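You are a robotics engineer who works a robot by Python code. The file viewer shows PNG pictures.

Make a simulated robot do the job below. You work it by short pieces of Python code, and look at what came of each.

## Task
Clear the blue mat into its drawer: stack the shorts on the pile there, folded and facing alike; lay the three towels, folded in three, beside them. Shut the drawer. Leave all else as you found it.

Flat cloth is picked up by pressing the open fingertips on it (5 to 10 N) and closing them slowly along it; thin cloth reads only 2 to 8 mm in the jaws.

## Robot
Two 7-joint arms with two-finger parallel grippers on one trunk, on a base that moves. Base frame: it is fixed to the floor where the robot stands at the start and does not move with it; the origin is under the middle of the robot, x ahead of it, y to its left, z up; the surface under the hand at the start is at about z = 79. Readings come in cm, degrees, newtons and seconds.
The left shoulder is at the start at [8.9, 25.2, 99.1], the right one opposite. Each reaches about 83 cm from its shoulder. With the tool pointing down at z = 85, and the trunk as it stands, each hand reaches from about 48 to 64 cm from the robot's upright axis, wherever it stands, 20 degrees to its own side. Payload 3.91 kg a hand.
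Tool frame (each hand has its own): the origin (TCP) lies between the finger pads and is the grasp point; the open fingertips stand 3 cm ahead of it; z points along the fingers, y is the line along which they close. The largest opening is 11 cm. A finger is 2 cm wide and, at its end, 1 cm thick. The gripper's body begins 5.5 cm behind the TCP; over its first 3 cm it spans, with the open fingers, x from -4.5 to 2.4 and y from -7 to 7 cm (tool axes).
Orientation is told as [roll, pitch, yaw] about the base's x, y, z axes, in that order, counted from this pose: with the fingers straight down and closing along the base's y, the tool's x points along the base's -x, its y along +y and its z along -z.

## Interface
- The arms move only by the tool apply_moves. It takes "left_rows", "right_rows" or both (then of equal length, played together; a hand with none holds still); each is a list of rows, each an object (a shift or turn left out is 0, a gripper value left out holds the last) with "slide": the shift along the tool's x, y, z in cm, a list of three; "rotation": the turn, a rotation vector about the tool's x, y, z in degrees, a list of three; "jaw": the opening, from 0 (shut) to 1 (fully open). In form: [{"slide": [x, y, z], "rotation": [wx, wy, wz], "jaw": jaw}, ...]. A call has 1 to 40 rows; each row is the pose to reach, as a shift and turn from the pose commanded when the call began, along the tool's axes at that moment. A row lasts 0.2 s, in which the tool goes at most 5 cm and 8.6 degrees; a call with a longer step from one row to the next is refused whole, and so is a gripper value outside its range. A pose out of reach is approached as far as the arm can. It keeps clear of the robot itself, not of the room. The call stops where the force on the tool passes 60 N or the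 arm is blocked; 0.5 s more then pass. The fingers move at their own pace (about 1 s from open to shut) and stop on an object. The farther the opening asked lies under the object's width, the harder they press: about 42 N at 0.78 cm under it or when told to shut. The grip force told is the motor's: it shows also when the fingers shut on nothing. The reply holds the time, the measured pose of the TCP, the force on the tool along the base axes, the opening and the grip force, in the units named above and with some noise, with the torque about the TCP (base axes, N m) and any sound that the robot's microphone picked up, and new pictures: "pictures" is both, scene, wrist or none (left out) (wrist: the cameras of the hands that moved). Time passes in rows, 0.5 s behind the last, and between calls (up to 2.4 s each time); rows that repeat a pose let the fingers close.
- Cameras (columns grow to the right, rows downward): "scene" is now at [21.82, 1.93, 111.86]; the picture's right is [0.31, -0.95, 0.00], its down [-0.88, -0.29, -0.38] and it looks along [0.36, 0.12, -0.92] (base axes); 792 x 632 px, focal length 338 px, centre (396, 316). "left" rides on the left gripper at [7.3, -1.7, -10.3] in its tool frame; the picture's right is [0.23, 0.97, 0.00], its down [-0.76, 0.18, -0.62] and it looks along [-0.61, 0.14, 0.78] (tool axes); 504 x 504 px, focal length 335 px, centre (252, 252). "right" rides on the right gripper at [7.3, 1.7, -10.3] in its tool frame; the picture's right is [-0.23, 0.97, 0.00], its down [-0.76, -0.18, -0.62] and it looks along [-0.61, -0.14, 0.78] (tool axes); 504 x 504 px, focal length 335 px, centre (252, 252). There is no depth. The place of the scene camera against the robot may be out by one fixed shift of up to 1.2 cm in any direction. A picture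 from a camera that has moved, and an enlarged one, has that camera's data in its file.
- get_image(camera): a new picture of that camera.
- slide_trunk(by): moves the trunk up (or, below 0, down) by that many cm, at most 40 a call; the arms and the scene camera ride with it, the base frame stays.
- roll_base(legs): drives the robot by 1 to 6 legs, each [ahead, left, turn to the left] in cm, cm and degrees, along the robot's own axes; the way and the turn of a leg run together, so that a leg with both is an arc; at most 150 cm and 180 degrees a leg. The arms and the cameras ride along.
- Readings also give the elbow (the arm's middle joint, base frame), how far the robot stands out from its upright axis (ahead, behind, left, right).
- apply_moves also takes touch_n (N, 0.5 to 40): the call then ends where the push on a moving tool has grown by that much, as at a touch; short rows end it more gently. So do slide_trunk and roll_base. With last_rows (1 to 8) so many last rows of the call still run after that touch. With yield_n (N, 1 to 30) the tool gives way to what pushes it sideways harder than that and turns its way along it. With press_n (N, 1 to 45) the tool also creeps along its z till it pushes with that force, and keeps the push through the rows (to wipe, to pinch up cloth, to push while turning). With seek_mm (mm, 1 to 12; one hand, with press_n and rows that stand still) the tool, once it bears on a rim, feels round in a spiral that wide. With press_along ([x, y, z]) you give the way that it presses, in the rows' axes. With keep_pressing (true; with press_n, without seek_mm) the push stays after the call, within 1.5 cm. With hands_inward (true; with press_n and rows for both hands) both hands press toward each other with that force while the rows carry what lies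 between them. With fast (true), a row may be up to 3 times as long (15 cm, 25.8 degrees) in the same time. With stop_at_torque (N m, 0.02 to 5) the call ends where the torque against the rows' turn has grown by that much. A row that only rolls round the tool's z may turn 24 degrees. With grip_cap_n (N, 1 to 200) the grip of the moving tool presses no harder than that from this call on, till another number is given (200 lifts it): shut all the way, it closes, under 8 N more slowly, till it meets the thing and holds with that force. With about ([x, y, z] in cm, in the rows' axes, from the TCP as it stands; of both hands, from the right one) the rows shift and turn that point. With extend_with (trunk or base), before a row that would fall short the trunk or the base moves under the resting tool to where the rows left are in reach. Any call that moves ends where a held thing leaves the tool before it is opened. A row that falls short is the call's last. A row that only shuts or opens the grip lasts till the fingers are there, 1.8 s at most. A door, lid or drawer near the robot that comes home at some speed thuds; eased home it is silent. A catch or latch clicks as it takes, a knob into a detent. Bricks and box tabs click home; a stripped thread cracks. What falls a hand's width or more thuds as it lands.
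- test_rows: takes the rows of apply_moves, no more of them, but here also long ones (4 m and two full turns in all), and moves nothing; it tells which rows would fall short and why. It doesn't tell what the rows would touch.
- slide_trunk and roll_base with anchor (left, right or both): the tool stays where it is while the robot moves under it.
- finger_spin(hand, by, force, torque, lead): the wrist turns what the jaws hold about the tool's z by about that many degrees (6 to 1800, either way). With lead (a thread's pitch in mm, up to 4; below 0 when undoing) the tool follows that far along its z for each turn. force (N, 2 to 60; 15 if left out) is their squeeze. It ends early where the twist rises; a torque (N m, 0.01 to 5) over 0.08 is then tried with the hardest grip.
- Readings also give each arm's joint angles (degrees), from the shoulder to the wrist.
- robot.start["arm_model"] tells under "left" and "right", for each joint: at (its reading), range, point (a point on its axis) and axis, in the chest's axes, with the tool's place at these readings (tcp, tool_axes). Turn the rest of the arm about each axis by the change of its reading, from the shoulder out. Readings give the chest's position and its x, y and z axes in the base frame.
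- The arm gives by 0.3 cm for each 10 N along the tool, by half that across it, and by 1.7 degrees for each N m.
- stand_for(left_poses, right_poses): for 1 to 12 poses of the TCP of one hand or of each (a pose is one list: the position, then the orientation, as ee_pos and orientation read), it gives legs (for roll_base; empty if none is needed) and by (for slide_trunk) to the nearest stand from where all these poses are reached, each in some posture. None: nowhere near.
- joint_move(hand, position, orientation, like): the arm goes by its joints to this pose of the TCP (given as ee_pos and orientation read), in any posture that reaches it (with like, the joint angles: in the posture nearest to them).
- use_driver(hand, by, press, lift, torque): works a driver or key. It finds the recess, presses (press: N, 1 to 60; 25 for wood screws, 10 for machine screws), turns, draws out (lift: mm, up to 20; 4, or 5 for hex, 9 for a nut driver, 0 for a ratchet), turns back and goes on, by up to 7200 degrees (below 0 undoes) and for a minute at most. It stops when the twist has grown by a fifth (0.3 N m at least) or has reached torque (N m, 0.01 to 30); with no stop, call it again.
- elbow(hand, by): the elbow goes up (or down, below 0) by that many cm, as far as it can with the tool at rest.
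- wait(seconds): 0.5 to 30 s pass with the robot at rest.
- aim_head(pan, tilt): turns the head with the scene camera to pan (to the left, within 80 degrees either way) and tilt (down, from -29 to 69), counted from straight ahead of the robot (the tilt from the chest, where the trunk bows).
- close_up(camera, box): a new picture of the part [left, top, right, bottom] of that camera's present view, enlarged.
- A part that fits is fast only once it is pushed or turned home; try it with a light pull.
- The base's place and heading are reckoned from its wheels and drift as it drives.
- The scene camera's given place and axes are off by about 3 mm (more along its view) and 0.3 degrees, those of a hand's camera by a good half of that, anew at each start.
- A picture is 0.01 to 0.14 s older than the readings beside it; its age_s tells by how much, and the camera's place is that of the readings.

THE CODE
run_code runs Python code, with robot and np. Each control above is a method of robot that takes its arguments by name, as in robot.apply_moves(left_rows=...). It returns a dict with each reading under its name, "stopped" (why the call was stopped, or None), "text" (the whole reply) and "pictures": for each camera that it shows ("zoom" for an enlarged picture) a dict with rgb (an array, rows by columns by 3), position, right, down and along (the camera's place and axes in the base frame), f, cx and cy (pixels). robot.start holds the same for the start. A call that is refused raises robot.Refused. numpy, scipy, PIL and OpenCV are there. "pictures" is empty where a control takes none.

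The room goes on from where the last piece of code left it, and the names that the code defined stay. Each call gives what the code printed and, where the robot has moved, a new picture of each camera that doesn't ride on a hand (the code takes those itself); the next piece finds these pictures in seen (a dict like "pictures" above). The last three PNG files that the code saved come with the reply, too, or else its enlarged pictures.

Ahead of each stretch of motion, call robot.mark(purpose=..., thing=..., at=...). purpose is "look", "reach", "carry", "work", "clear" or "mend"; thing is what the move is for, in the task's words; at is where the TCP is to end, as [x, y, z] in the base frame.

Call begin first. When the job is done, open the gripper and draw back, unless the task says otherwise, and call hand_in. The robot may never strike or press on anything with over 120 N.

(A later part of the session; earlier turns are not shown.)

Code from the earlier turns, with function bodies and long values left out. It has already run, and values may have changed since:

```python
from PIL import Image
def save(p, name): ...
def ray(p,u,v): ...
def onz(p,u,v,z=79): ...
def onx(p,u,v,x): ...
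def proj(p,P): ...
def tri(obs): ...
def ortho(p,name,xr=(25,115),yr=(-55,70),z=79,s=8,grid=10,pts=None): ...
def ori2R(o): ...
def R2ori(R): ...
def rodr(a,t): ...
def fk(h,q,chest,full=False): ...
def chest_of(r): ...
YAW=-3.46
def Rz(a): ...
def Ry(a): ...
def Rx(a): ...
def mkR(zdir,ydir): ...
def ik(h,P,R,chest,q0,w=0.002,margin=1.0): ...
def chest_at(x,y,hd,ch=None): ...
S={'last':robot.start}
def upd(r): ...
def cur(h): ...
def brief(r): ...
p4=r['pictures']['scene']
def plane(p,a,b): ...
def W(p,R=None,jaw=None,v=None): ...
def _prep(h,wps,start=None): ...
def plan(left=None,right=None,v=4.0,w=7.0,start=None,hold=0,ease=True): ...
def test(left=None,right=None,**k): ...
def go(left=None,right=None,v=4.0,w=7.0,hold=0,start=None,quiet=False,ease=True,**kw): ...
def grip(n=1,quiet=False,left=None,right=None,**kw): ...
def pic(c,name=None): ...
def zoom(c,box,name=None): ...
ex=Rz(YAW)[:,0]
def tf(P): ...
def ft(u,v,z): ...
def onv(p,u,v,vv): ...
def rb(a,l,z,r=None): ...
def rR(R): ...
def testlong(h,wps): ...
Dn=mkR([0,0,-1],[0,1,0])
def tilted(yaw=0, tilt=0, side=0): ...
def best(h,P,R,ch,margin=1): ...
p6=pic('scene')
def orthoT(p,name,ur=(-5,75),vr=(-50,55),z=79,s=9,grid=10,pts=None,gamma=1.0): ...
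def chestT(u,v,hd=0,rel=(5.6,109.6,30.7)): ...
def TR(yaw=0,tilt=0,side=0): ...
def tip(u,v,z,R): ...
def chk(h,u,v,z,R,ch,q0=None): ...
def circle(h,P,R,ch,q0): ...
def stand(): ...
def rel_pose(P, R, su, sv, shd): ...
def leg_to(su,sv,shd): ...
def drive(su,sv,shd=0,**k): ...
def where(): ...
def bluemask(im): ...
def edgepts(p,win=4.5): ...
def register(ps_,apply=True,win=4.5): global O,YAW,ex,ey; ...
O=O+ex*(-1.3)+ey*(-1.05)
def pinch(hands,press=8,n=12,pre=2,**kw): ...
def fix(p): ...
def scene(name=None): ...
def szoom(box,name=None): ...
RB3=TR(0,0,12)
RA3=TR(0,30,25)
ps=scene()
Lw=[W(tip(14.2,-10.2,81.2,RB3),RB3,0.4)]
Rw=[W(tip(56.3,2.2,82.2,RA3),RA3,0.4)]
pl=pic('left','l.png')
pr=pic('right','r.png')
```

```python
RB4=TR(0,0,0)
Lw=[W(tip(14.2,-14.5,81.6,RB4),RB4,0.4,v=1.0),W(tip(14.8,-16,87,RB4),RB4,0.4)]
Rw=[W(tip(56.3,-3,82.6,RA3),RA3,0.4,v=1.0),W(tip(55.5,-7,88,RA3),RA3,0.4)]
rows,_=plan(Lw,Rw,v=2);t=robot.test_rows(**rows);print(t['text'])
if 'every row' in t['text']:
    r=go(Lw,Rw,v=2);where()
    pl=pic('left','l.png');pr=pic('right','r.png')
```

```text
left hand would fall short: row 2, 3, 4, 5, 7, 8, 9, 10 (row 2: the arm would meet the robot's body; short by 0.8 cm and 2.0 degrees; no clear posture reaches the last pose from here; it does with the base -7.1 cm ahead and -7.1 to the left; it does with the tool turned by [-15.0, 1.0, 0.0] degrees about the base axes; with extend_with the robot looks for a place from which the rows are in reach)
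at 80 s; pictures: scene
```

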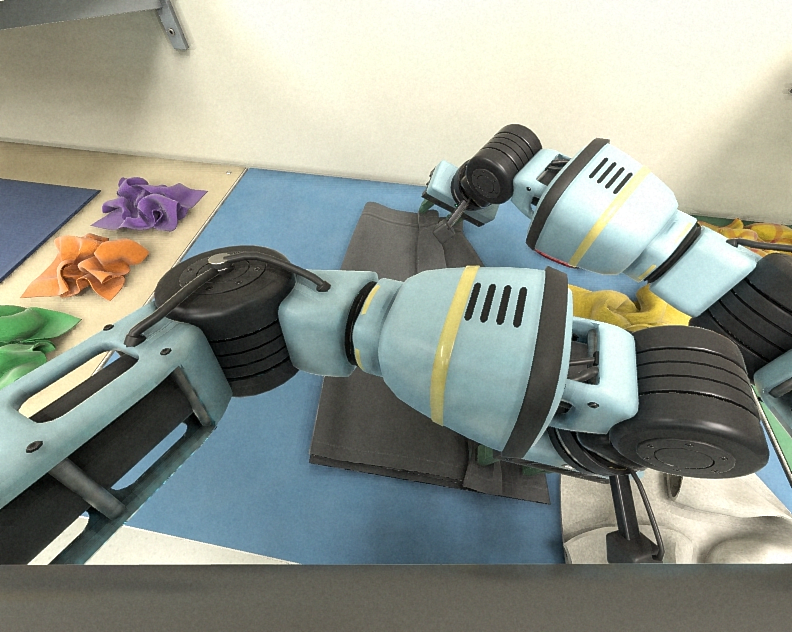

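```python
RB4=TR(0,0,-8);RB5=TR(0,0,-22)
Lw=[W(tip(14.4,-14.5,81.3,RB4),RB4,0.4,v=1.0),W(tip(15.5,-16,87,RB5),RB5,0.4)]
rows,_=plan(Lw,Rw,v=2,w=4);t=robot.test_rows(**rows);print(t['text'])
if 'every row' in t['text']:
    r=go(Lw,Rw,v=2,w=4);where()
    pl=pic('left','l.png');pr=pic('right','r.png')
```

```text
every row is in reach
t 82.5 stopped: None | base [18.04, 10.8, 6.1] trunk [-35.0, 16.4] chest [23.62, 11.76, 109.71]
  left [49.69, -3.13, 89.77] [-21.9, 0.0, -3.6] F [0.2, -0.4, 0.4] w 4.39 gf 0.0 q [102.2, -7.1, -79.0, 106.9, 71.7, -86.0, 99.8] elb [54.39, 33.3, 98.9]
  right [88.65, 1.22, 90.39] [28.0, -26.8, -17.2] F [-0.1, 0.5, -0.7] w 4.37 gf 0.0 q [102.9, 35.0, -67.8, 84.1, 61.6, -63.8, 63.3] elb [57.38, -26.91, 100.88]
  >> left joints allow a turn about the tool's z of: [270.0, -80.0]
  >> right joints allow a turn about the tool's z of: [140.0, -240.0]
left tip [ 15.37 -15.98  86.99] elbow [18. 22. 99.]
right tip [55.5  -7.08 88.03] elbow [ 24. -38. 101.]
at 83 s; pictures: scene, l.png, r.png
```

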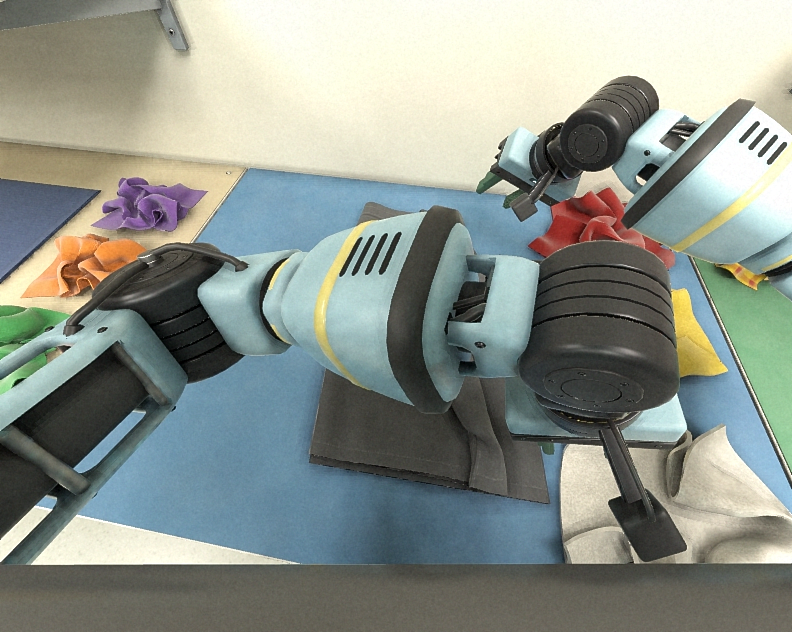

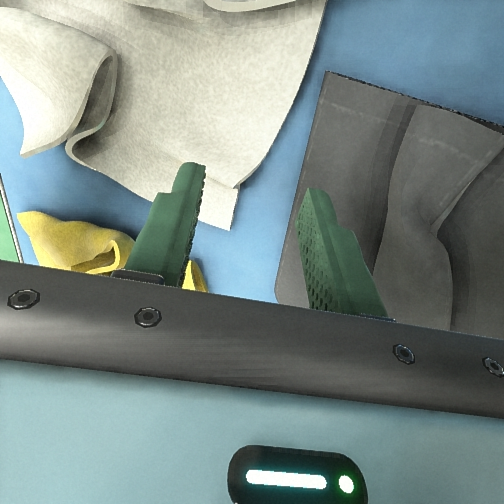

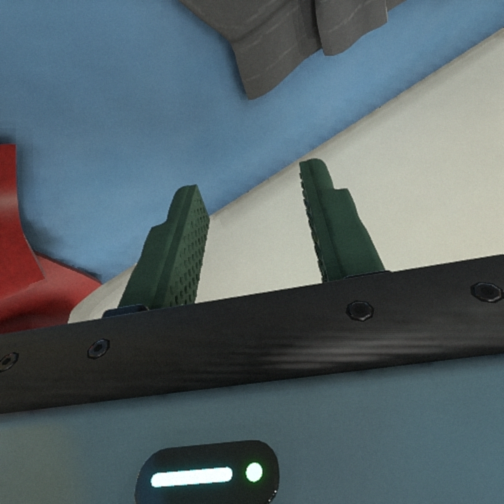

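```python
robot.mark(purpose='reach', thing='shorts', at=list(tip(30,22,92,TR())))
Lw=[W(tip(20,0,92,TR(0,0,-15)),TR(0,0,-15),0.4),W(tip(28,22,92,TR(0,0,-10)),TR(0,0,-10),0.4)]
Rw=[W(tip(45,-10,92,TR(0,15,15)),TR(0,15,15),0.3),W(tip(32,-16,92,TR(0,0,15)),TR(0,0,15),0.3)]
rows,_=plan(Lw,Rw);t=robot.test_rows(**rows);print(t['text'])
if 'every row' in t['text']:
    r=go(Lw,Rw);where()
    ps=scene();pz=szoom([250,170,640,520],'z.png');pr=pic('right','r.png')
    orthoT(pz,'o.png',z=79.6,ur=(0,70),vr=(-25,30),s=12,grid=5,gamma=0.7)
```

```text
every row is in reach
t 85.5 stopped: None | base [18.04, 10.8, 6.1] trunk [-35.0, 16.4] chest [23.62, 11.76, 109.68]
  left [64.57, 33.41, 94.93] [-10.3, 0.0, -3.7] F [0.1, 0.0, 0.0] w 4.39 gf 0.1 q [106.8, 41.5, -63.3, 108.3, 91.4, -101.2, 55.4] elb [46.69, 59.7, 103.5]
  right [66.17, -6.04, 94.82] [15.2, -0.3, -3.2] F [-0.2, 1.3, -0.5] w 3.36 gf 0.0 q [105.5, 55.7, -63.1, 118.1, 94.0, -92.1, 70.3] elb [51.21, -36.81, 104.5]
  >> left joints allow a turn about the tool's z of: [220.0, -110.0]
  >> right joints allow a turn about the tool's z of: [100.0, -240.0]
left tip [28.02 21.98 91.98] elbow [  9.  48. 104.]
right tip [ 32.01 -15.98  91.92] elbow [ 19. -48. 104.]
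at 85 s; pictures: scene, z.png, r.png, o.png
```

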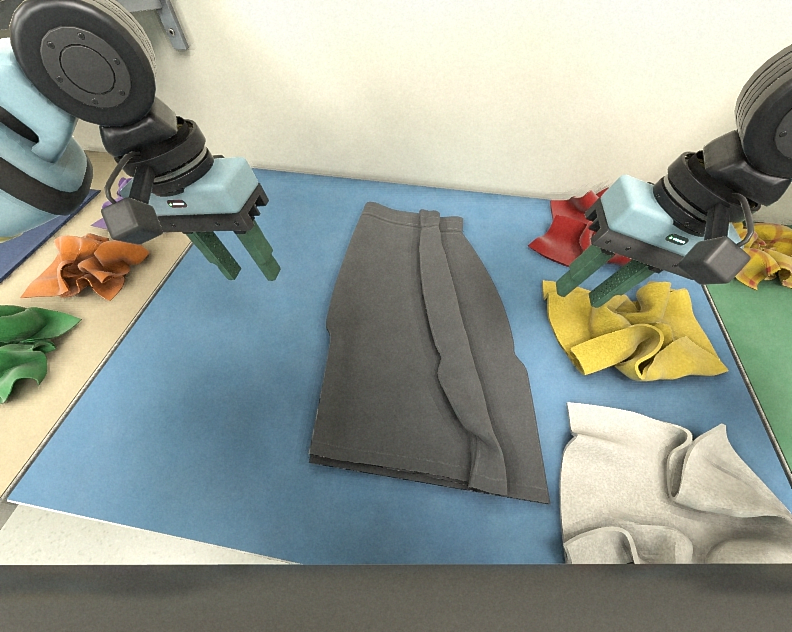

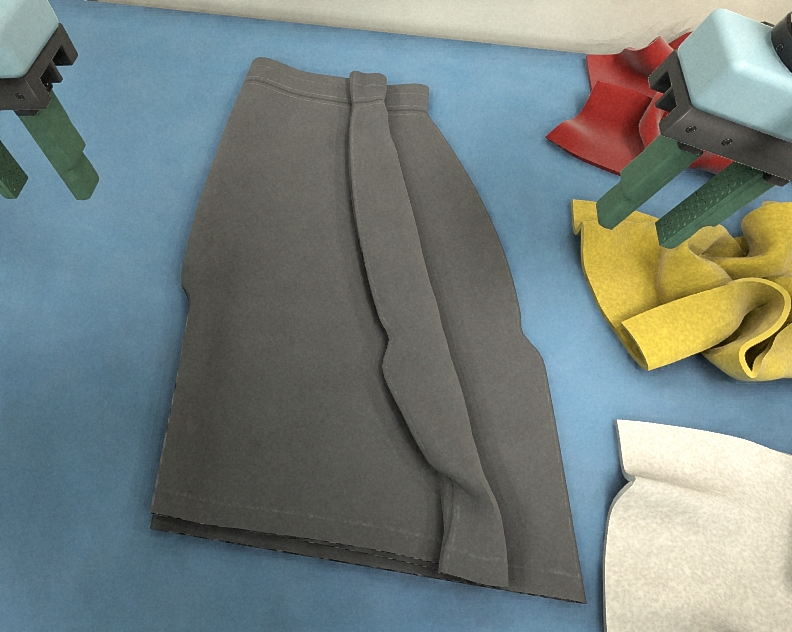

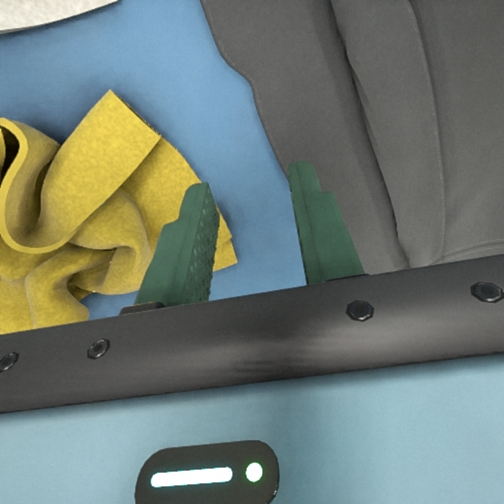

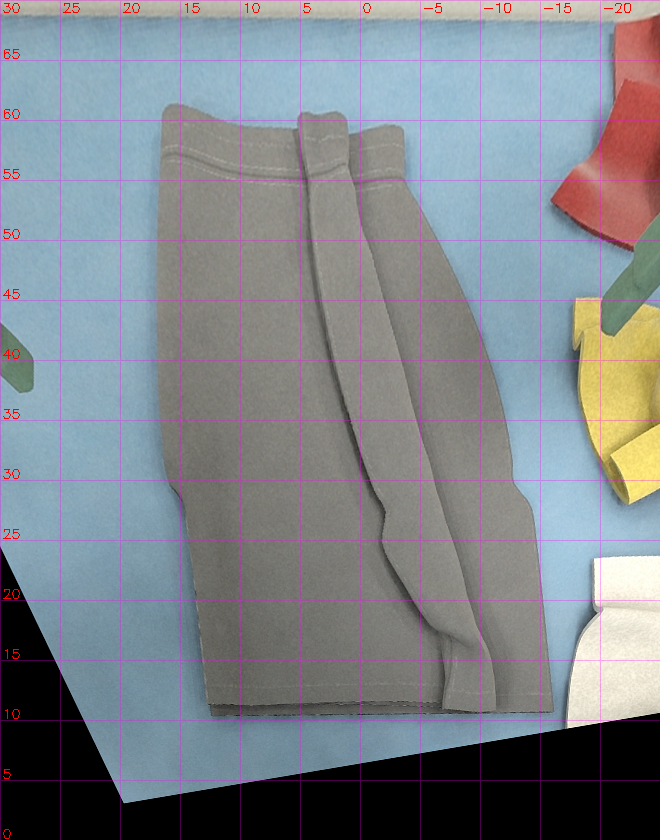

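```python
RS=TR(105,0,0)
robot.mark(purpose='mend', thing='shorts', at=list(tip(27,-16,80.3,RS)))
Rw=[W(tip(23,0.3,83.0,RS),RS,1.0)]
rows,_=plan(None,Rw);t=robot.test_rows(**rows);print(t['text'])
if 'every row' in t['text']:
    r=go(None,Rw,hold=1);where()
    r=go(None,[W(tip(23,0.3,79.2,RS),RS)],v=0.25,ease=False,touch_n=1.5);where()
    pr=pic('right','r.png')
```

```text
every row is in reach
t 89.1 stopped: None | base [18.04, 10.8, 6.1] trunk [-35.0, 16.4] chest [23.63, 11.77, 109.63]
  left [64.56, 33.38, 94.93] [-10.3, 0.0, -3.7] F [0.3, -0.1, 0.2] w 4.39 gf 0.0 q [106.9, 41.4, -63.3, 108.3, 91.4, -101.3, 55.6] elb [46.69, 59.7, 103.5]
  right [58.28, 11.57, 86.02] [0.1, 0.1, 101.4] F [0.7, 1.5, -0.1] w 10.75 gf 0.1 q [106.8, 21.1, -82.1, 115.5, 79.5, -98.1, -2.6] elb [60.09, -19.0, 101.3]
  >> right joints allow a turn about the tool's z of: [180.0, -170.0]
left tip [28.01 21.94 91.98] elbow [  9.  48. 104.]
right tip [23.06  0.33 83.02] elbow [ 27. -30. 101.]
t 92.7 stopped: stopped in row 16 (right hand): the force on the tool changed by as much as was asked; the commanded pose now lies on the row's line, as far along as the tool got | base [18.04, 10.8, 6.1] trunk [-35.0, 16.4] chest [23.62, 11.76, 109.63]
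  left [64.55, 33.37, 94.93] [-10.3, 0.0, -3.7] F [0.2, -0.2, 0.3] w 4.39 gf 0.0 q [106.9, 41.4, -63.3, 108.3, 91.4, -101.3, 55.6] elb [46.69, 59.7, 103.5]
  right [58.23, 11.54, 82.86] [0.1, 0.0, 101.4] F [0.0, 0.2, 1.1] w 10.75 gf 0.1 q [103.8, 21.4, -84.6, 114.7, 75.3, -95.7, -3.6] elb [59.61, -19.19, 99.5]
  >> right joints allow a turn about the tool's z of: [180.0, -170.0]
  >> stopped in row 16 (right hand): the force on the tool changed by as much as was asked; the commanded pose now lies on the row's line, as far along as the tool got
left tip [28.   21.93 91.98] elbow [  9.  48. 104.]
right tip [23.01  0.3  79.86] elbow [ 26. -30. 100.]
at 93 s; pictures: scene, r.png
```

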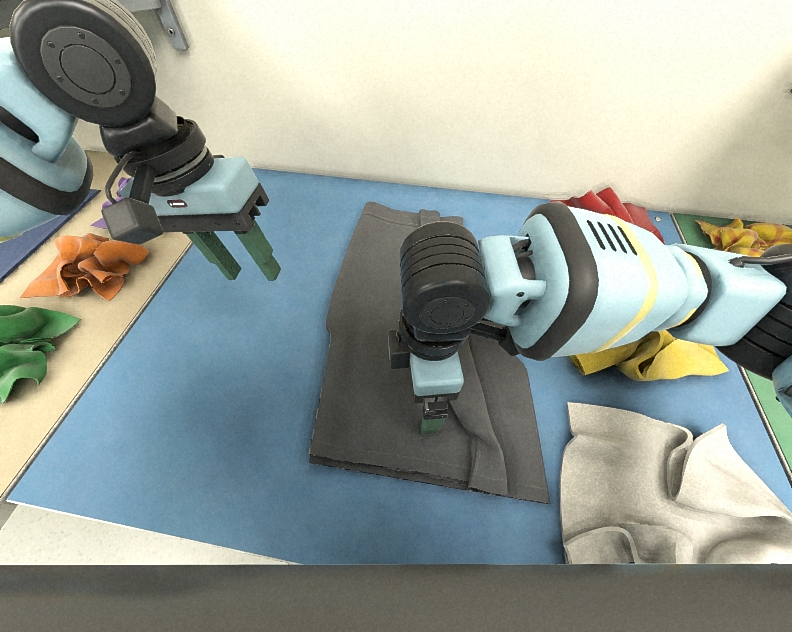

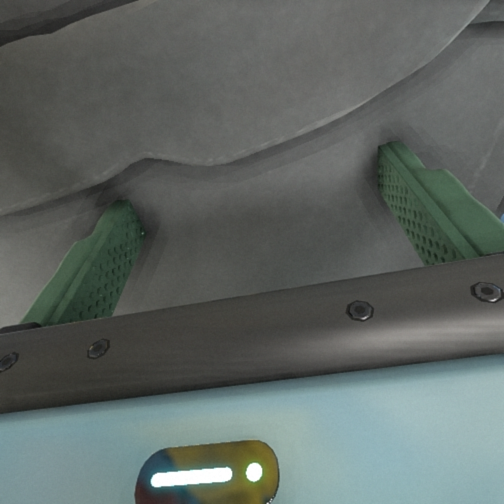

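```python
d=np.array([0.26,-0.965])
def sp(c,s,z,R): return tip(c[0]+d[0]*s,c[1]+d[1]*s,z,R)
c=(23,0.3)
r=go(None,[W(sp(c,0.3,80.2,RS),RS,v=0.3),W(sp(c,8,80.2,RS),RS,v=1.0)]);where()
pr=pic('right','r.png')
```

```text
t 95.3 stopped: None | base [18.04, 10.8, 6.1] trunk [-35.0, 16.4] chest [23.63, 11.76, 109.63]
  left [64.56, 33.37, 94.93] [-10.3, 0.0, -3.7] F [0.2, -0.1, 0.1] w 4.39 gf 0.0 q [106.8, 41.4, -63.3, 108.3, 91.4, -101.2, 55.5] elb [46.69, 59.7, 103.5]
  right [59.83, 3.7, 83.14] [0.1, -0.1, 101.5] F [-0.4, 0.5, 0.2] w 10.75 gf 0.1 q [103.1, 35.5, -82.6, 121.4, 76.4, -94.7, -11.1] elb [57.19, -27.03, 100.29]
  >> right joints allow a turn about the tool's z of: [190.0, -160.0]
left tip [28.01 21.93 91.98] elbow [  9.  48. 104.]
right tip [25.08 -7.43 80.14] elbow [ 24. -38. 100.]
at 95 s; pictures: scene, r.png
```

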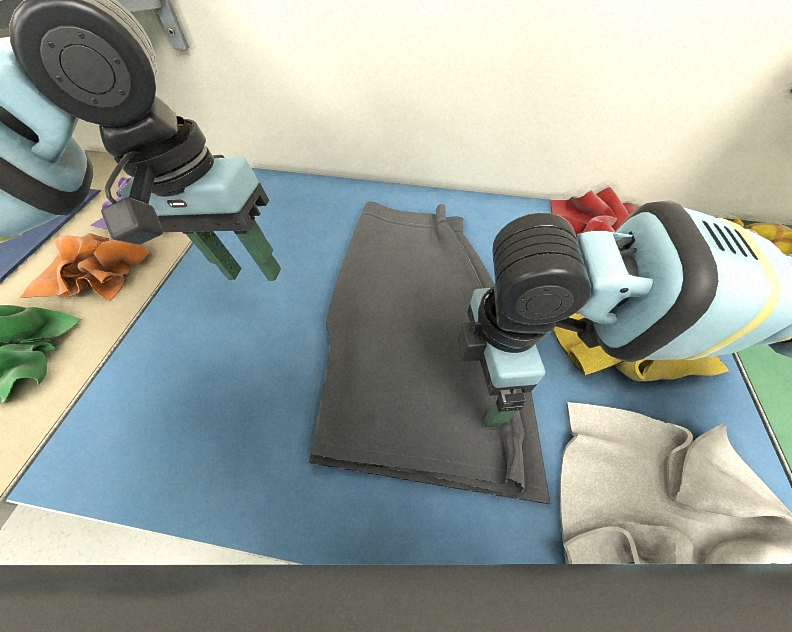

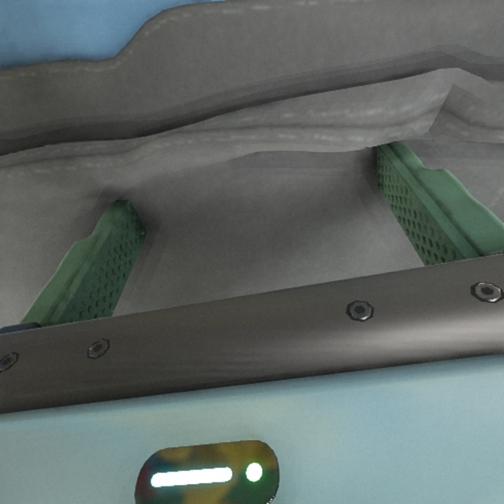

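```python
r=go(None,[W(sp(c,14.5,80.3,RS),RS,v=1.0),W(sp(c,17,83,RS),RS,v=1.5),W(sp(c,18,89,RS),RS)]);where()
pr=pic('right','r.png');ps=scene()
orthoT(ps,'o.png',z=79.6,ur=(0,70),vr=(-25,30),s=12,grid=5,gamma=0.7)
```

```text
t 98.5 stopped: None | base [18.04, 10.8, 6.1] trunk [-35.0, 16.4] chest [23.63, 11.76, 109.62]
  left [64.56, 33.38, 94.92] [-10.3, 0.0, -3.7] F [0.5, 0.0, 0.4] w 4.39 gf 0.0 q [106.9, 41.4, -63.3, 108.3, 91.4, -101.3, 55.5] elb [46.69, 59.7, 103.5]
  right [61.78, -6.12, 92.04] [0.1, -0.1, 101.6] F [-0.1, 0.2, -0.1] w 10.75 gf 0.0 q [111.1, 52.3, -74.1, 125.7, 90.1, -100.0, -22.9] elb [52.91, -35.21, 105.59]
  >> right joints allow a turn about the tool's z of: [190.0, -140.0]
left tip [28.01 21.94 91.97] elbow [  9.  48. 104.]
right tip [ 27.62 -17.11  89.04] elbow [ 21. -47. 106.]
at 99 s; pictures: scene, r.png, o.png
```

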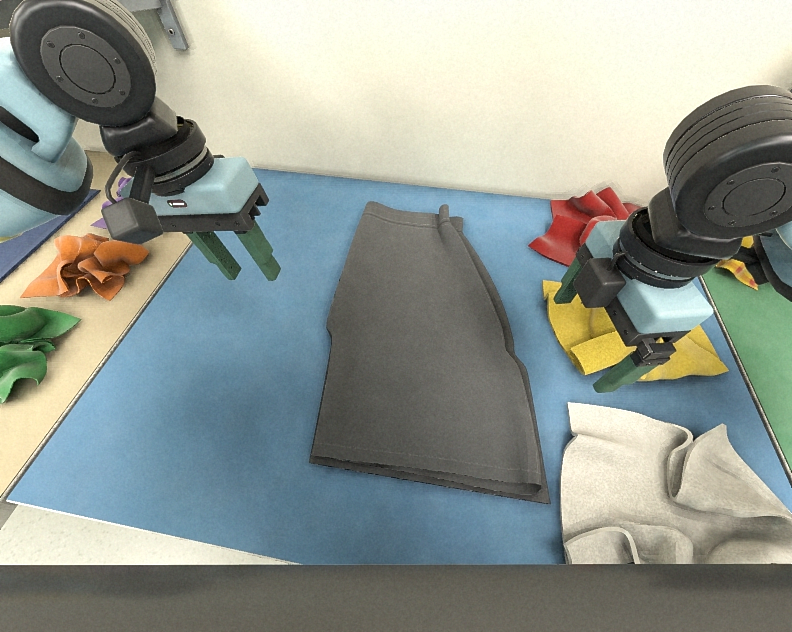

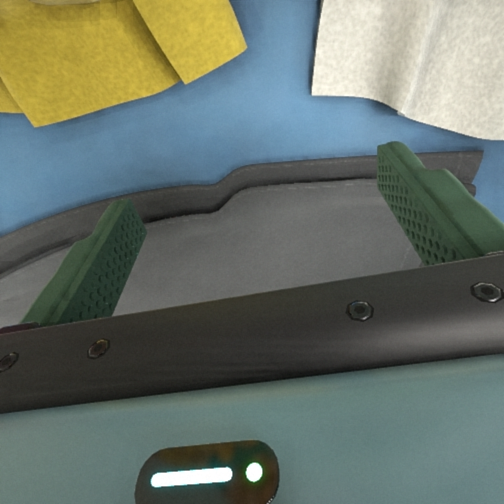

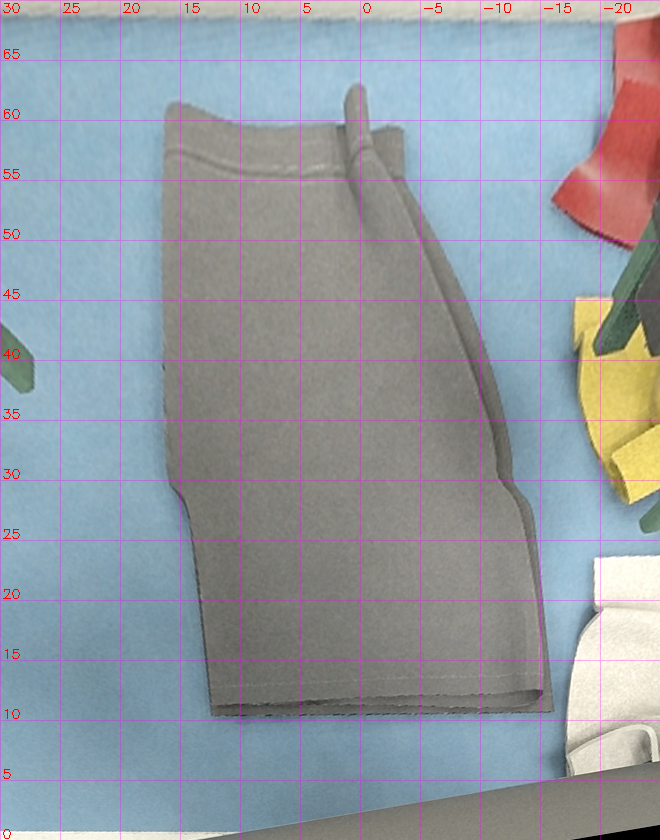

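```python
RL2=TR(-90);RR2=TR(90)
robot.mark(purpose='reach', thing='shorts', at=list(tip(31.3,11.3,79.8,RL2)))
Lw=[W(tip(31.3,12,84,RL2),RL2,0.65),W(tip(31.3,11.3,80.8,RL2),RL2,0.65,v=2)]
Rw=[W(tip(31.3,-8,84,RR2),RR2,0.65),W(tip(31.3,-7.5,80.9,RR2),RR2,0.65,v=2)]
rows,_=plan(Lw,Rw);t=robot.test_rows(**rows);print(t['text'])
def press(hands,n=6,f=8,**kw):
    r=upd(robot.apply_moves(**{h+'_rows':[{}]*n for h in hands},press_n=f,**kw));brief(r);where();return r
if 'every row' in t['text']:
    r=go(Lw,Rw);where()
    r=pinch(['left','right'],press=10,n=6,pre=6)
    pl=pic('left','l.png');pr=pic('right','r.png')
```

```text
every row is in reach
t 102.3 stopped: None | base [18.04, 10.8, 6.1] trunk [-35.0, 16.4] chest [23.63, 11.76, 109.66]
  left [67.16, 22.03, 83.81] [-0.1, -0.1, -93.7] F [3.3, 3.6, 0.0] w 7.15 gf 0.1 q [106.6, 20.9, -82.0, 96.1, 77.3, -94.1, -25.9] elb [52.79, 49.3, 101.19]
  right [66.09, 3.31, 83.85] [0.0, -0.1, 86.7] F [-0.4, -0.1, 0.0] w 7.15 gf 0.1 q [105.4, 34.4, -81.5, 109.5, 78.0, -93.8, -6.9] elb [57.8, -26.41, 101.4]
  >> left joints allow a turn about the tool's z of: [140.0, -200.0]
  >> right joints allow a turn about the tool's z of: [180.0, -160.0]
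left tip [31.29 11.3  80.81] elbow [ 15.  38. 101.]
right tip [31.36 -7.44 80.85] elbow [ 25. -38. 101.]
t 107.5 stopped: None | base [18.04, 10.8, 6.1] trunk [-35.0, 16.4] chest [23.51, 11.76, 109.69]
  left [67.14, 21.96, 82.29] [0.2, 0.0, -93.5] F [3.6, 2.7, 9.6] w 0.82 gf 37.7 q [105.1, 20.7, -82.7, 95.5, 75.5, -92.9, -26.1] elb [52.69, 49.21, 100.39]
  right [66.11, 3.31, 82.82] [-0.3, -0.3, 86.5] F [0.0, 0.6, 9.8] w 0.96 gf 42.1 q [104.1, 34.4, -81.8, 109.2, 76.5, -92.9, -7.1] elb [57.6, -26.41, 100.71]
  >> left joints allow a turn about the tool's z of: [140.0, -210.0]
  >> right joints allow a turn about the tool's z of: [180.0, -160.0]
left tip [31.29 11.24 79.29] elbow [ 15.  38. 100.]
right tip [31.39 -7.42 79.82] elbow [ 25. -38. 101.]
at 108 s; pictures: scene, l.png, r.png
```

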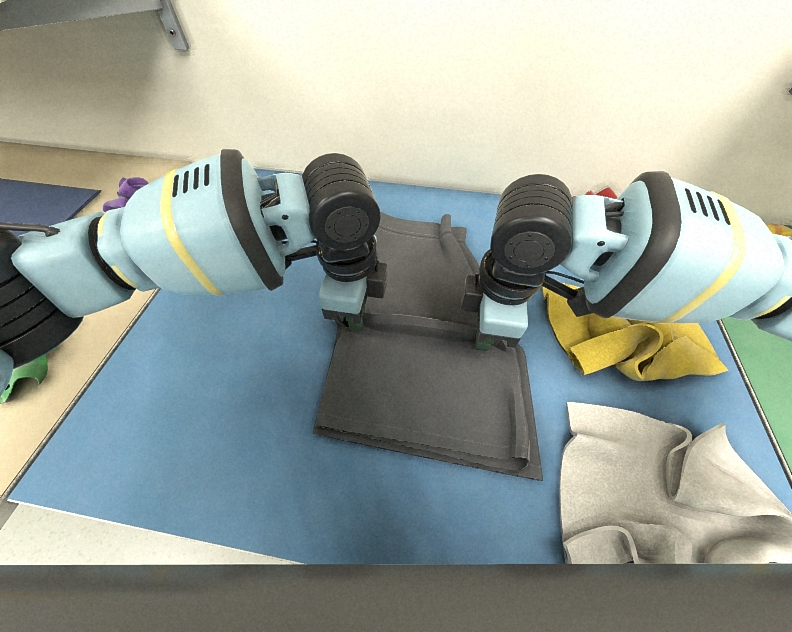

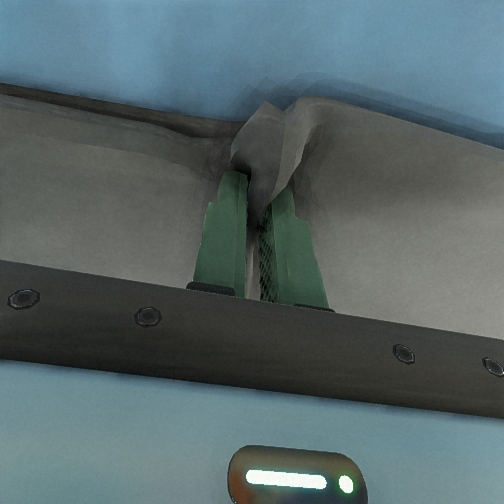

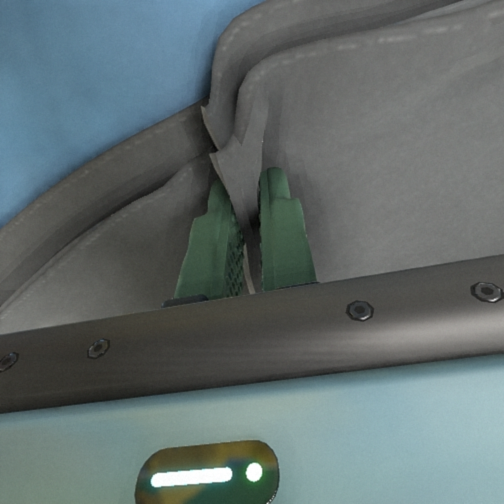

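```python
def TRp(yaw,pitch=0,side=0):
    # turn about the vertical first, then lean: pitch>0 fingers point ahead (+u), side>0 fingers point left (+v)
    return Rz(YAW)@Rx(side)@Ry(-pitch)@Rz(yaw)@Dn
RL3=TRp(-90,10,0);RR3=TRp(90,10,0)
robot.mark(purpose='work', thing='shorts', at=list(tip(4,38,82,RL2)))
Lw=[W(tip(31.3,11.3,86,RL2),RL2,v=1.5),W(tip(34,11.3,105.5,RL3),RL3)]
Rw=[W(tip(31.3,-7.5,86,RR2),RR2,v=1.5),W(tip(34,-7.5,105.5,RR3),RR3)]
rows,_=plan(Lw,Rw,v=2.2);t=robot.test_rows(**rows);print(t['text'])
if 'every row' in t['text']:
    r=go(Lw,Rw,v=2.2);where()
    pl=pic('left','l.png');pr=pic('right','r.png')
```

```text
every row is in reach
t 111.0 stopped: None | base [18.04, 10.8, 6.1] trunk [-35.0, 16.4] chest [23.66, 11.77, 109.69]
  left [69.42, 21.85, 107.92] [9.6, 0.3, -93.2] F [3.5, 3.3, -1.8] w 0.79 gf 36.5 q [136.1, 19.0, -79.3, 90.3, 96.1, -101.3, -26.7] elb [52.78, 48.3, 117.81]
  right [68.32, 3.26, 107.96] [-9.7, 0.4, 86.7] F [-0.5, 0.3, -1.2] w 0.77 gf 35.6 q [140.0, 32.1, -82.8, 103.2, 100.5, -102.0, -8.4] elb [57.38, -25.31, 118.89]
  >> left joints allow a turn about the tool's z of: [140.0, -200.0]
  >> right joints allow a turn about the tool's z of: [180.0, -160.0]
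left tip [ 34.06  11.28 104.96] elbow [ 15.  37. 118.]
right tip [ 34.09  -7.38 105.  ] elbow [ 24. -37. 119.]
at 111 s; pictures: scene, l.png, r.png
```

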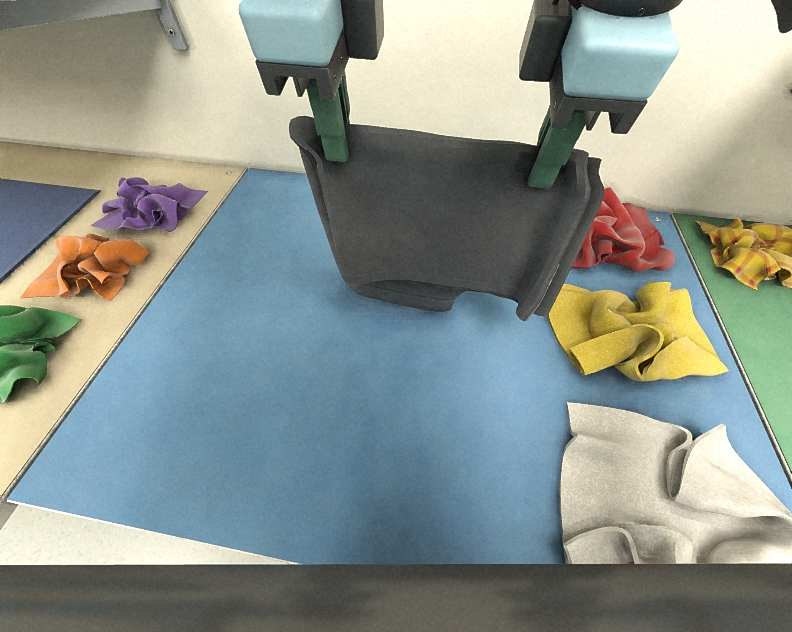

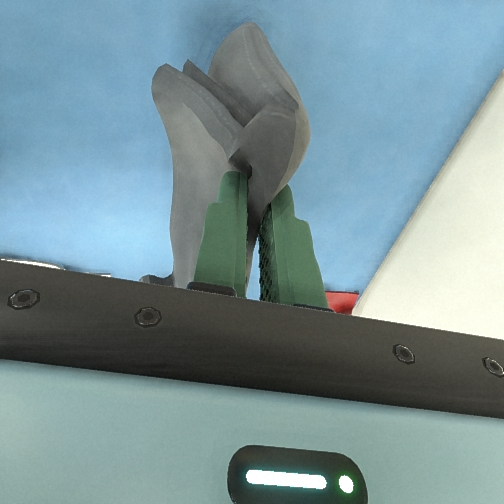

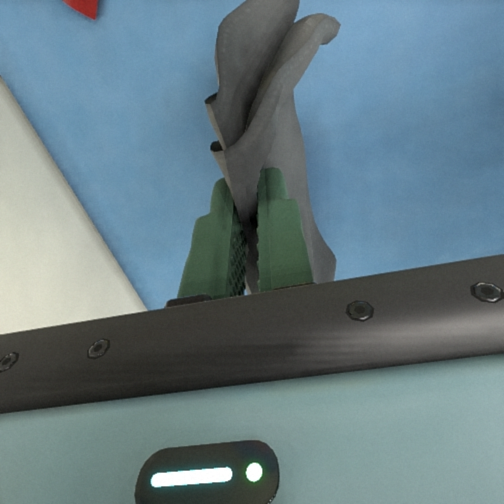

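```python
pz=szoom([270,90,630,350]);im=np.clip((np.asarray(pz['rgb'])/255.)**0.6*255,0,255).astype(np.uint8);Image.fromarray(im).save('z.png')
pz2=szoom([470,140,630,330]);im=np.clip((np.asarray(pz2['rgb'])/255.)**0.55*255,0,255).astype(np.uint8);Image.fromarray(im).save('z2.png')
pz3=zoom('right',[150,0,400,220],'z3.png')
```

```text
at 114 s; pictures: z.png, z2.png, z3.png
```

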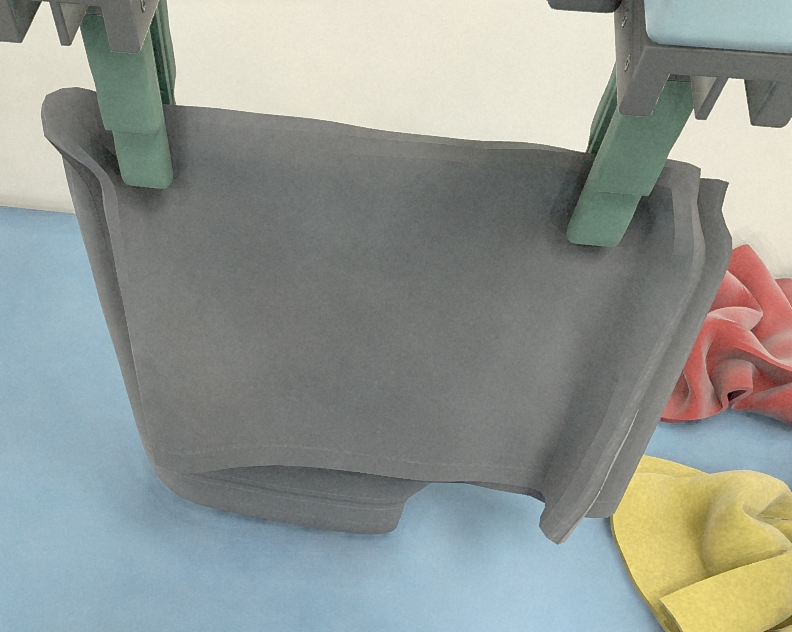

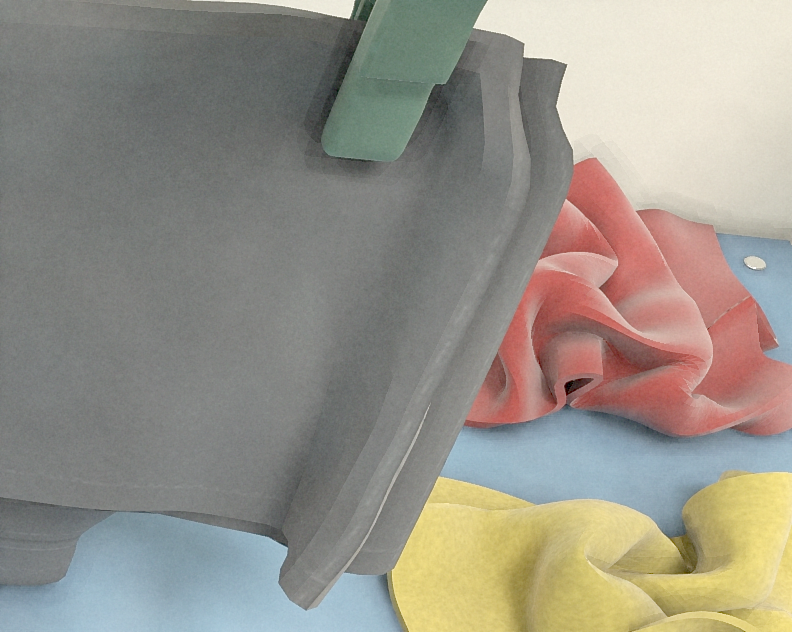

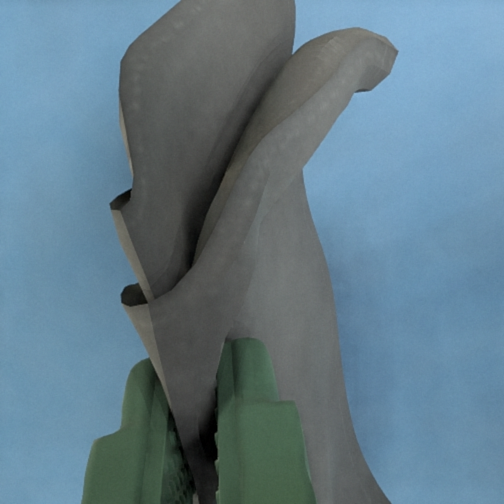

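```python
robot.mark(purpose='carry', thing='shorts', at=list(tip(7,38,82,RL2)))
r=drive(-28,24,9.6);where()
ps=scene();register(ps,False)
```

```text
t 117.8 stopped: None | base [8.5, 39.0, 6.3] trunk [-35.1, 16.4] chest [14.24, 39.63, 109.68]
  left [60.06, 49.85, 107.9] [9.6, 0.2, -93.1] F [3.6, 3.3, -1.5] w 0.79 gf 37.2 q [136.1, 19.1, -79.3, 90.2, 96.1, -101.3, -26.8] elb [43.32, 76.21, 117.79]
  right [58.9, 31.23, 108.0] [-9.7, 0.4, 86.8] F [-0.5, 0.1, -0.9] w 0.77 gf 35.5 q [140.0, 32.1, -82.7, 103.2, 100.5, -102.0, -8.3] elb [48.08, 2.6, 118.89]
  stand [-28.3  24.7   9.8]
left tip [ 23.03  38.66 104.94] elbow [  4.  64. 118.]
right tip [ 23.    19.98 105.04] elbow [ 13.  -9. 119.]
register du 0.77 dv 0.20 dyaw -0.31 {'L': (22, 28), 'R': (0, 0), 'F': (46, 59), 'B': (0, 17)}
at 118 s; pictures: scene
```

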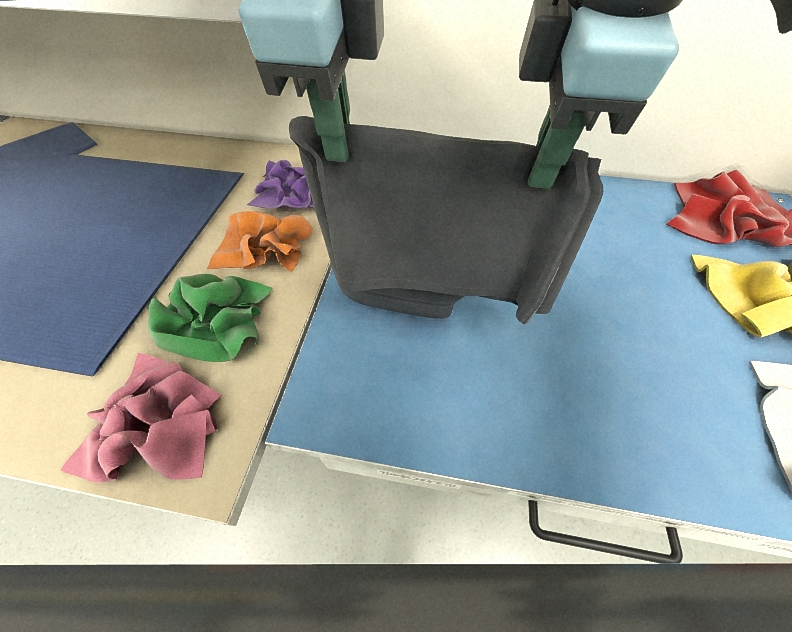

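```python
Xs,e=tri([(p6,256,155),(p4,248,98)]);print('shelf front L corner',tf(Xs),e)
Xs,e=tri([(p6,604,150),(p4,638,101)]);print('shelf front R corner',tf(Xs),e)
path=[(30,106,10),(37,105,10),(33,102.3,10),(24,95.5,8),(13,86.5,3),(7.8,82.0,0)]
Lw=[W(tip(u,38.3,z-0.2,TRp(-90,pt)),TRp(-90,pt)) for u,z,pt in path]
Rw=[W(tip(u,19.6,z+0.2,TRp(90,pt)),TRp(90,pt)) for u,z,pt in path]
rows,_=plan(Lw,Rw,v=1.9);t=robot.test_rows(**rows);print(len(rows['left_rows']),t['text'])
```

```text
shelf front L corner [ 22.49  43.72 116.7 ] [array([4.4, 0.1]), array([-5. , -0.4])]
shelf front R corner [ 28.64 -32.72 116.48] [array([4.6, 2.2]), array([-5.3, -2.3])]
28 every row is in reach
at 120 s; pictures: scene
```

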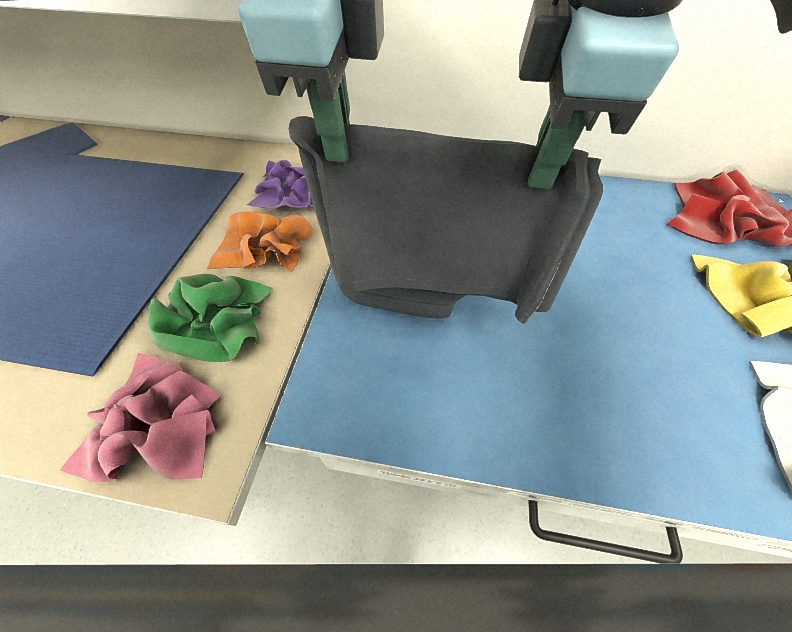

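```python
def uz_line(p,u,v):
    o,d=ray(p,u,v);o=tf(o);return np.array([o[0],o[2]]),np.array([d@ex,d[2]])
L=[uz_line(p6,100,165),uz_line(p4,100,111),uz_line(ps,100,15)]
A=np.array([[d[1],-d[0]] for o,d in L]);b=np.array([d[1]*o[0]-d[0]*o[1] for o,d in L])
x=np.linalg.lstsq(A,b,rcond=None)[0];print('u,z of lower front edge',x,A@x-b)
def onu(p,u,v,uu):
    o,d=ray(p,u,v);return o+d*((uu-(o-O)@ex)/(d@ex))
print('L corner',tf(onu(p6,256,164,x[0])),'R corner',tf(onu(p6,604,158,x[0])),'tray',tf(onu(p6,256,128,x[0]+3)))
save(p6,'p6.png')
```

```text
u,z of lower front edge [ 25.56 114.42] [-0.1   0.05  0.06]
L corner [ 25.56  46.2  114.5 ] R corner [ 25.56 -30.35 115.72] tray [ 28.56  45.72 121.27]
at 120 s; pictures: p6.png
```

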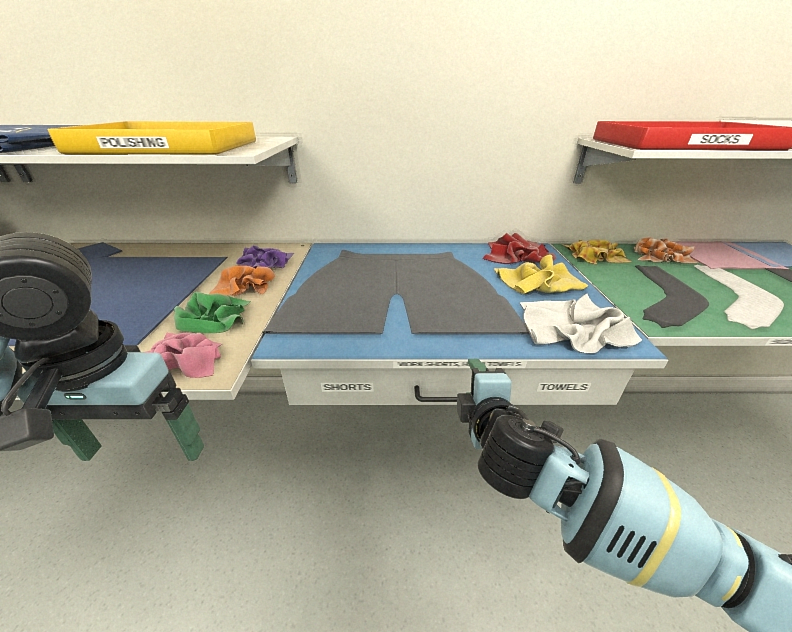

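```python
for q in ((636,158),(604,150),(580,140)): print('right shelf',q,tf(onv(p6,*q,-46.2)))
print('left back',tf(onv(p6,300,140,46.2)))
def box_d(P,lo,hi): 
    return np.linalg.norm(np.maximum(0,np.maximum(lo-P,P-hi)),axis=-1)
SHELF=[(np.array([25,46,113.5]),np.array([70,200,123])),(np.array([25,-200,113.5]),np.array([70,-46,123]))]
def clear(h,wps,start=None,verbose=True):
    rows,ab=plan(**{h:wps});P,Rs,J=ab[h];ch=chest_of(S['last']);q=np.array(S['last'][h+'_joint angles']);m=99;ez_=999
    for p,R in zip(P,Rs):
        q,e1,e2=ik(h,p,R,ch,q);_,_,pts,_=fk(h,q,ch,True)
        sph=[(pts[3],7.5)]+[(pts[3]+(pts[5]-pts[3])*t,6.5) for t in (.25,.5,.75,1)]+[(p+R@np.array([7.3,0,-10.3]),3.5),(p+R@np.array([0,0,-9]),7.5)]
        d=min(box_d(tf(c),*b)-rr for c,rr in sph for b in SHELF);m=min(m,d);ez_=min(ez_,pts[3][2])
    if verbose: print(h,'shelf clearance %.1f, lowest elbow %.0f'%(m,ez_))
    return m
path=[(29,106,28),(35.5,105,45),(32.5,102.3,42),(24,95.5,28),(13,86.5,8),(8.3,82.0,0)]
Lw=[W(tip(u,v,z-0.2,TRp(-90,pt)),TRp(-90,pt)) for (u,z,pt),v in zip(path,[34.5]+[33]*5)]
Rw=[W(tip(u,v-18.7,z+0.2,TRp(90,pt)),TRp(90,pt)) for (u,z,pt),v in zip(path,[34.5]+[33]*5)]
clear('left',Lw)
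rows,_=plan(Lw,Rw,v=2);t=robot.test_rows(**rows);print(len(rows['left_rows']),t['text'])
```

```text
right shelf (636, 158) [ 39.21 -46.2  113.83]
right shelf (604, 150) [ 55.08 -46.2  113.78]
right shelf (580, 140) [ 71.34 -46.2  114.86]
left back [ 66.87  46.2  115.29]
left shelf clearance 0.6, lowest elbow 106
25 every row is in reach
at 121 s; pictures: scene
```

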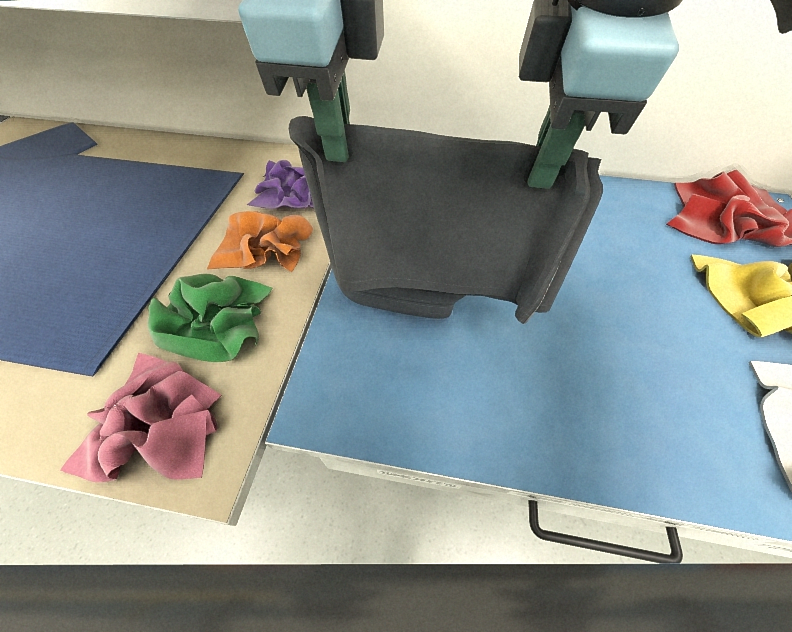

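```python
SHELF[1][0][0]=37
def clear(h,wps,verbose=True):
    rows,ab=plan(**{h:wps});P,Rs,J=ab[h];ch=chest_of(S['last']);q=np.array(S['last'][h+'_joint angles']);ds=[];ez_=999
    for p,R in zip(P,Rs):
        q,e1,e2=ik(h,p,R,ch,q);_,_,pts,_=fk(h,q,ch,True)
        sph=[(pts[3],7.5)]+[(pts[3]+(pts[5]-pts[3])*t,6.5) for t in (.25,.5,.75,1)]+[(p+R@np.array([7.3,0,-10.3]),3.5),(p+R@np.array([0,0,-9]),7.5)]
        ds.append(min(box_d(tf(c),*b)-rr for c,rr in sph for b in SHELF));ez_=min(ez_,pts[3][2])
    if verbose: print(h,'shelf clearance',np.round(ds,0),'lowest elbow %.0f'%ez_)
    return np.array(ds)
path=[(25,106,26),(35,105,45),(32,102.3,42),(24,95.5,28),(13,86.5,8),(8.3,82.0,0)]
VL=[33.5]+[32]*5
Lw=[W(tip(u,v,z-0.2,TRp(-90,pt)),TRp(-90,pt)) for (u,z,pt),v in zip(path,VL)]
Rw=[W(tip(u,v-18.7,z+0.2,TRp(90,pt)),TRp(90,pt)) for (u,z,pt),v in zip(path,VL)]
ds=clear('left',Lw)
if ds[1:].min()>2.5:
    r=go(Lw[:2],Rw[:2],v=2,hold=2);where()
```

```text
left shelf clearance [ 1.  3.  4.  4.  3.  3.  4.  5.  7.  9. 10. 10. 11. 13. 13.] lowest elbow 106
t 123.3 stopped: None | base [8.49, 39.01, 6.3] trunk [-35.1, 16.4] chest [14.27, 39.6, 109.61]
  left [69.93, 42.57, 106.95] [44.9, 0.1, -93.4] F [3.9, 3.1, -1.3] w 0.74 gf 35.1 q [135.2, 11.1, -87.8, 89.5, 61.8, -79.6, -18.2] elb [44.9, 71.72, 117.01]
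  right [68.87, 23.92, 107.26] [-44.8, 0.0, 86.7] F [-0.4, 0.5, -0.7] w 0.74 gf 34.3 q [137.5, 45.3, -88.6, 113.8, 62.4, -87.6, -12.8] elb [45.29, -4.09, 116.01]
  >> left joints allow a turn about the tool's z of: [160.0, -230.0]
  >> right joints allow a turn about the tool's z of: [200.0, -170.0]
left tip [ 34.94  31.98 104.82] elbow [  6.  60. 117.]
right tip [ 35.    13.3  105.13] elbow [ 11. -16. 116.]
at 123 s; pictures: scene
```

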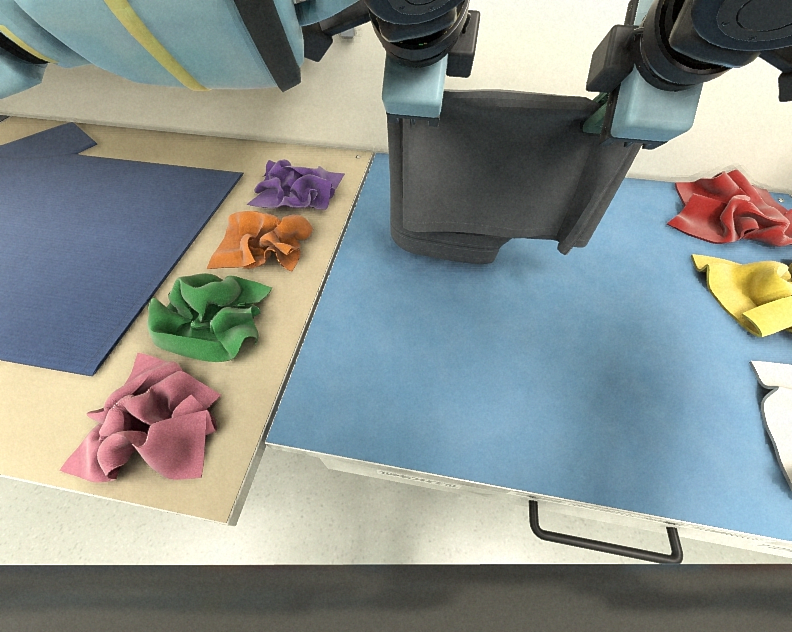

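```python
r=go(Lw[2:],Rw[2:],v=1.5);where()
pl=pic('left','l.png');pr=pic('right','r.png')
```

```text
t 131.0 stopped: None | base [8.49, 39.01, 6.3] trunk [-35.1, 16.4] chest [14.25, 39.61, 109.63]
  left [45.58, 44.09, 84.76] [0.1, -0.1, -93.4] F [4.2, 3.5, -0.3] w 0.72 gf 34.6 q [115.1, 16.7, -93.4, 116.9, 82.7, -87.8, 1.0] elb [44.91, 75.01, 105.22]
  right [44.45, 25.44, 85.15] [-0.1, 0.1, 86.4] F [0.1, 0.7, -0.7] w 0.72 gf 33.1 q [117.6, 48.0, -96.8, 138.8, 81.7, -85.7, 11.0] elb [45.4, -5.21, 106.9]
  >> left joints allow a turn about the tool's z of: [170.0, -180.0]
  >> right joints allow a turn about the tool's z of: [160.0, -180.0]
left tip [ 8.43 32.02 81.76] elbow [  6.  63. 105.]
right tip [ 8.43 13.34 82.15] elbow [ 11. -17. 107.]
at 131 s; pictures: scene, l.png, r.png
```

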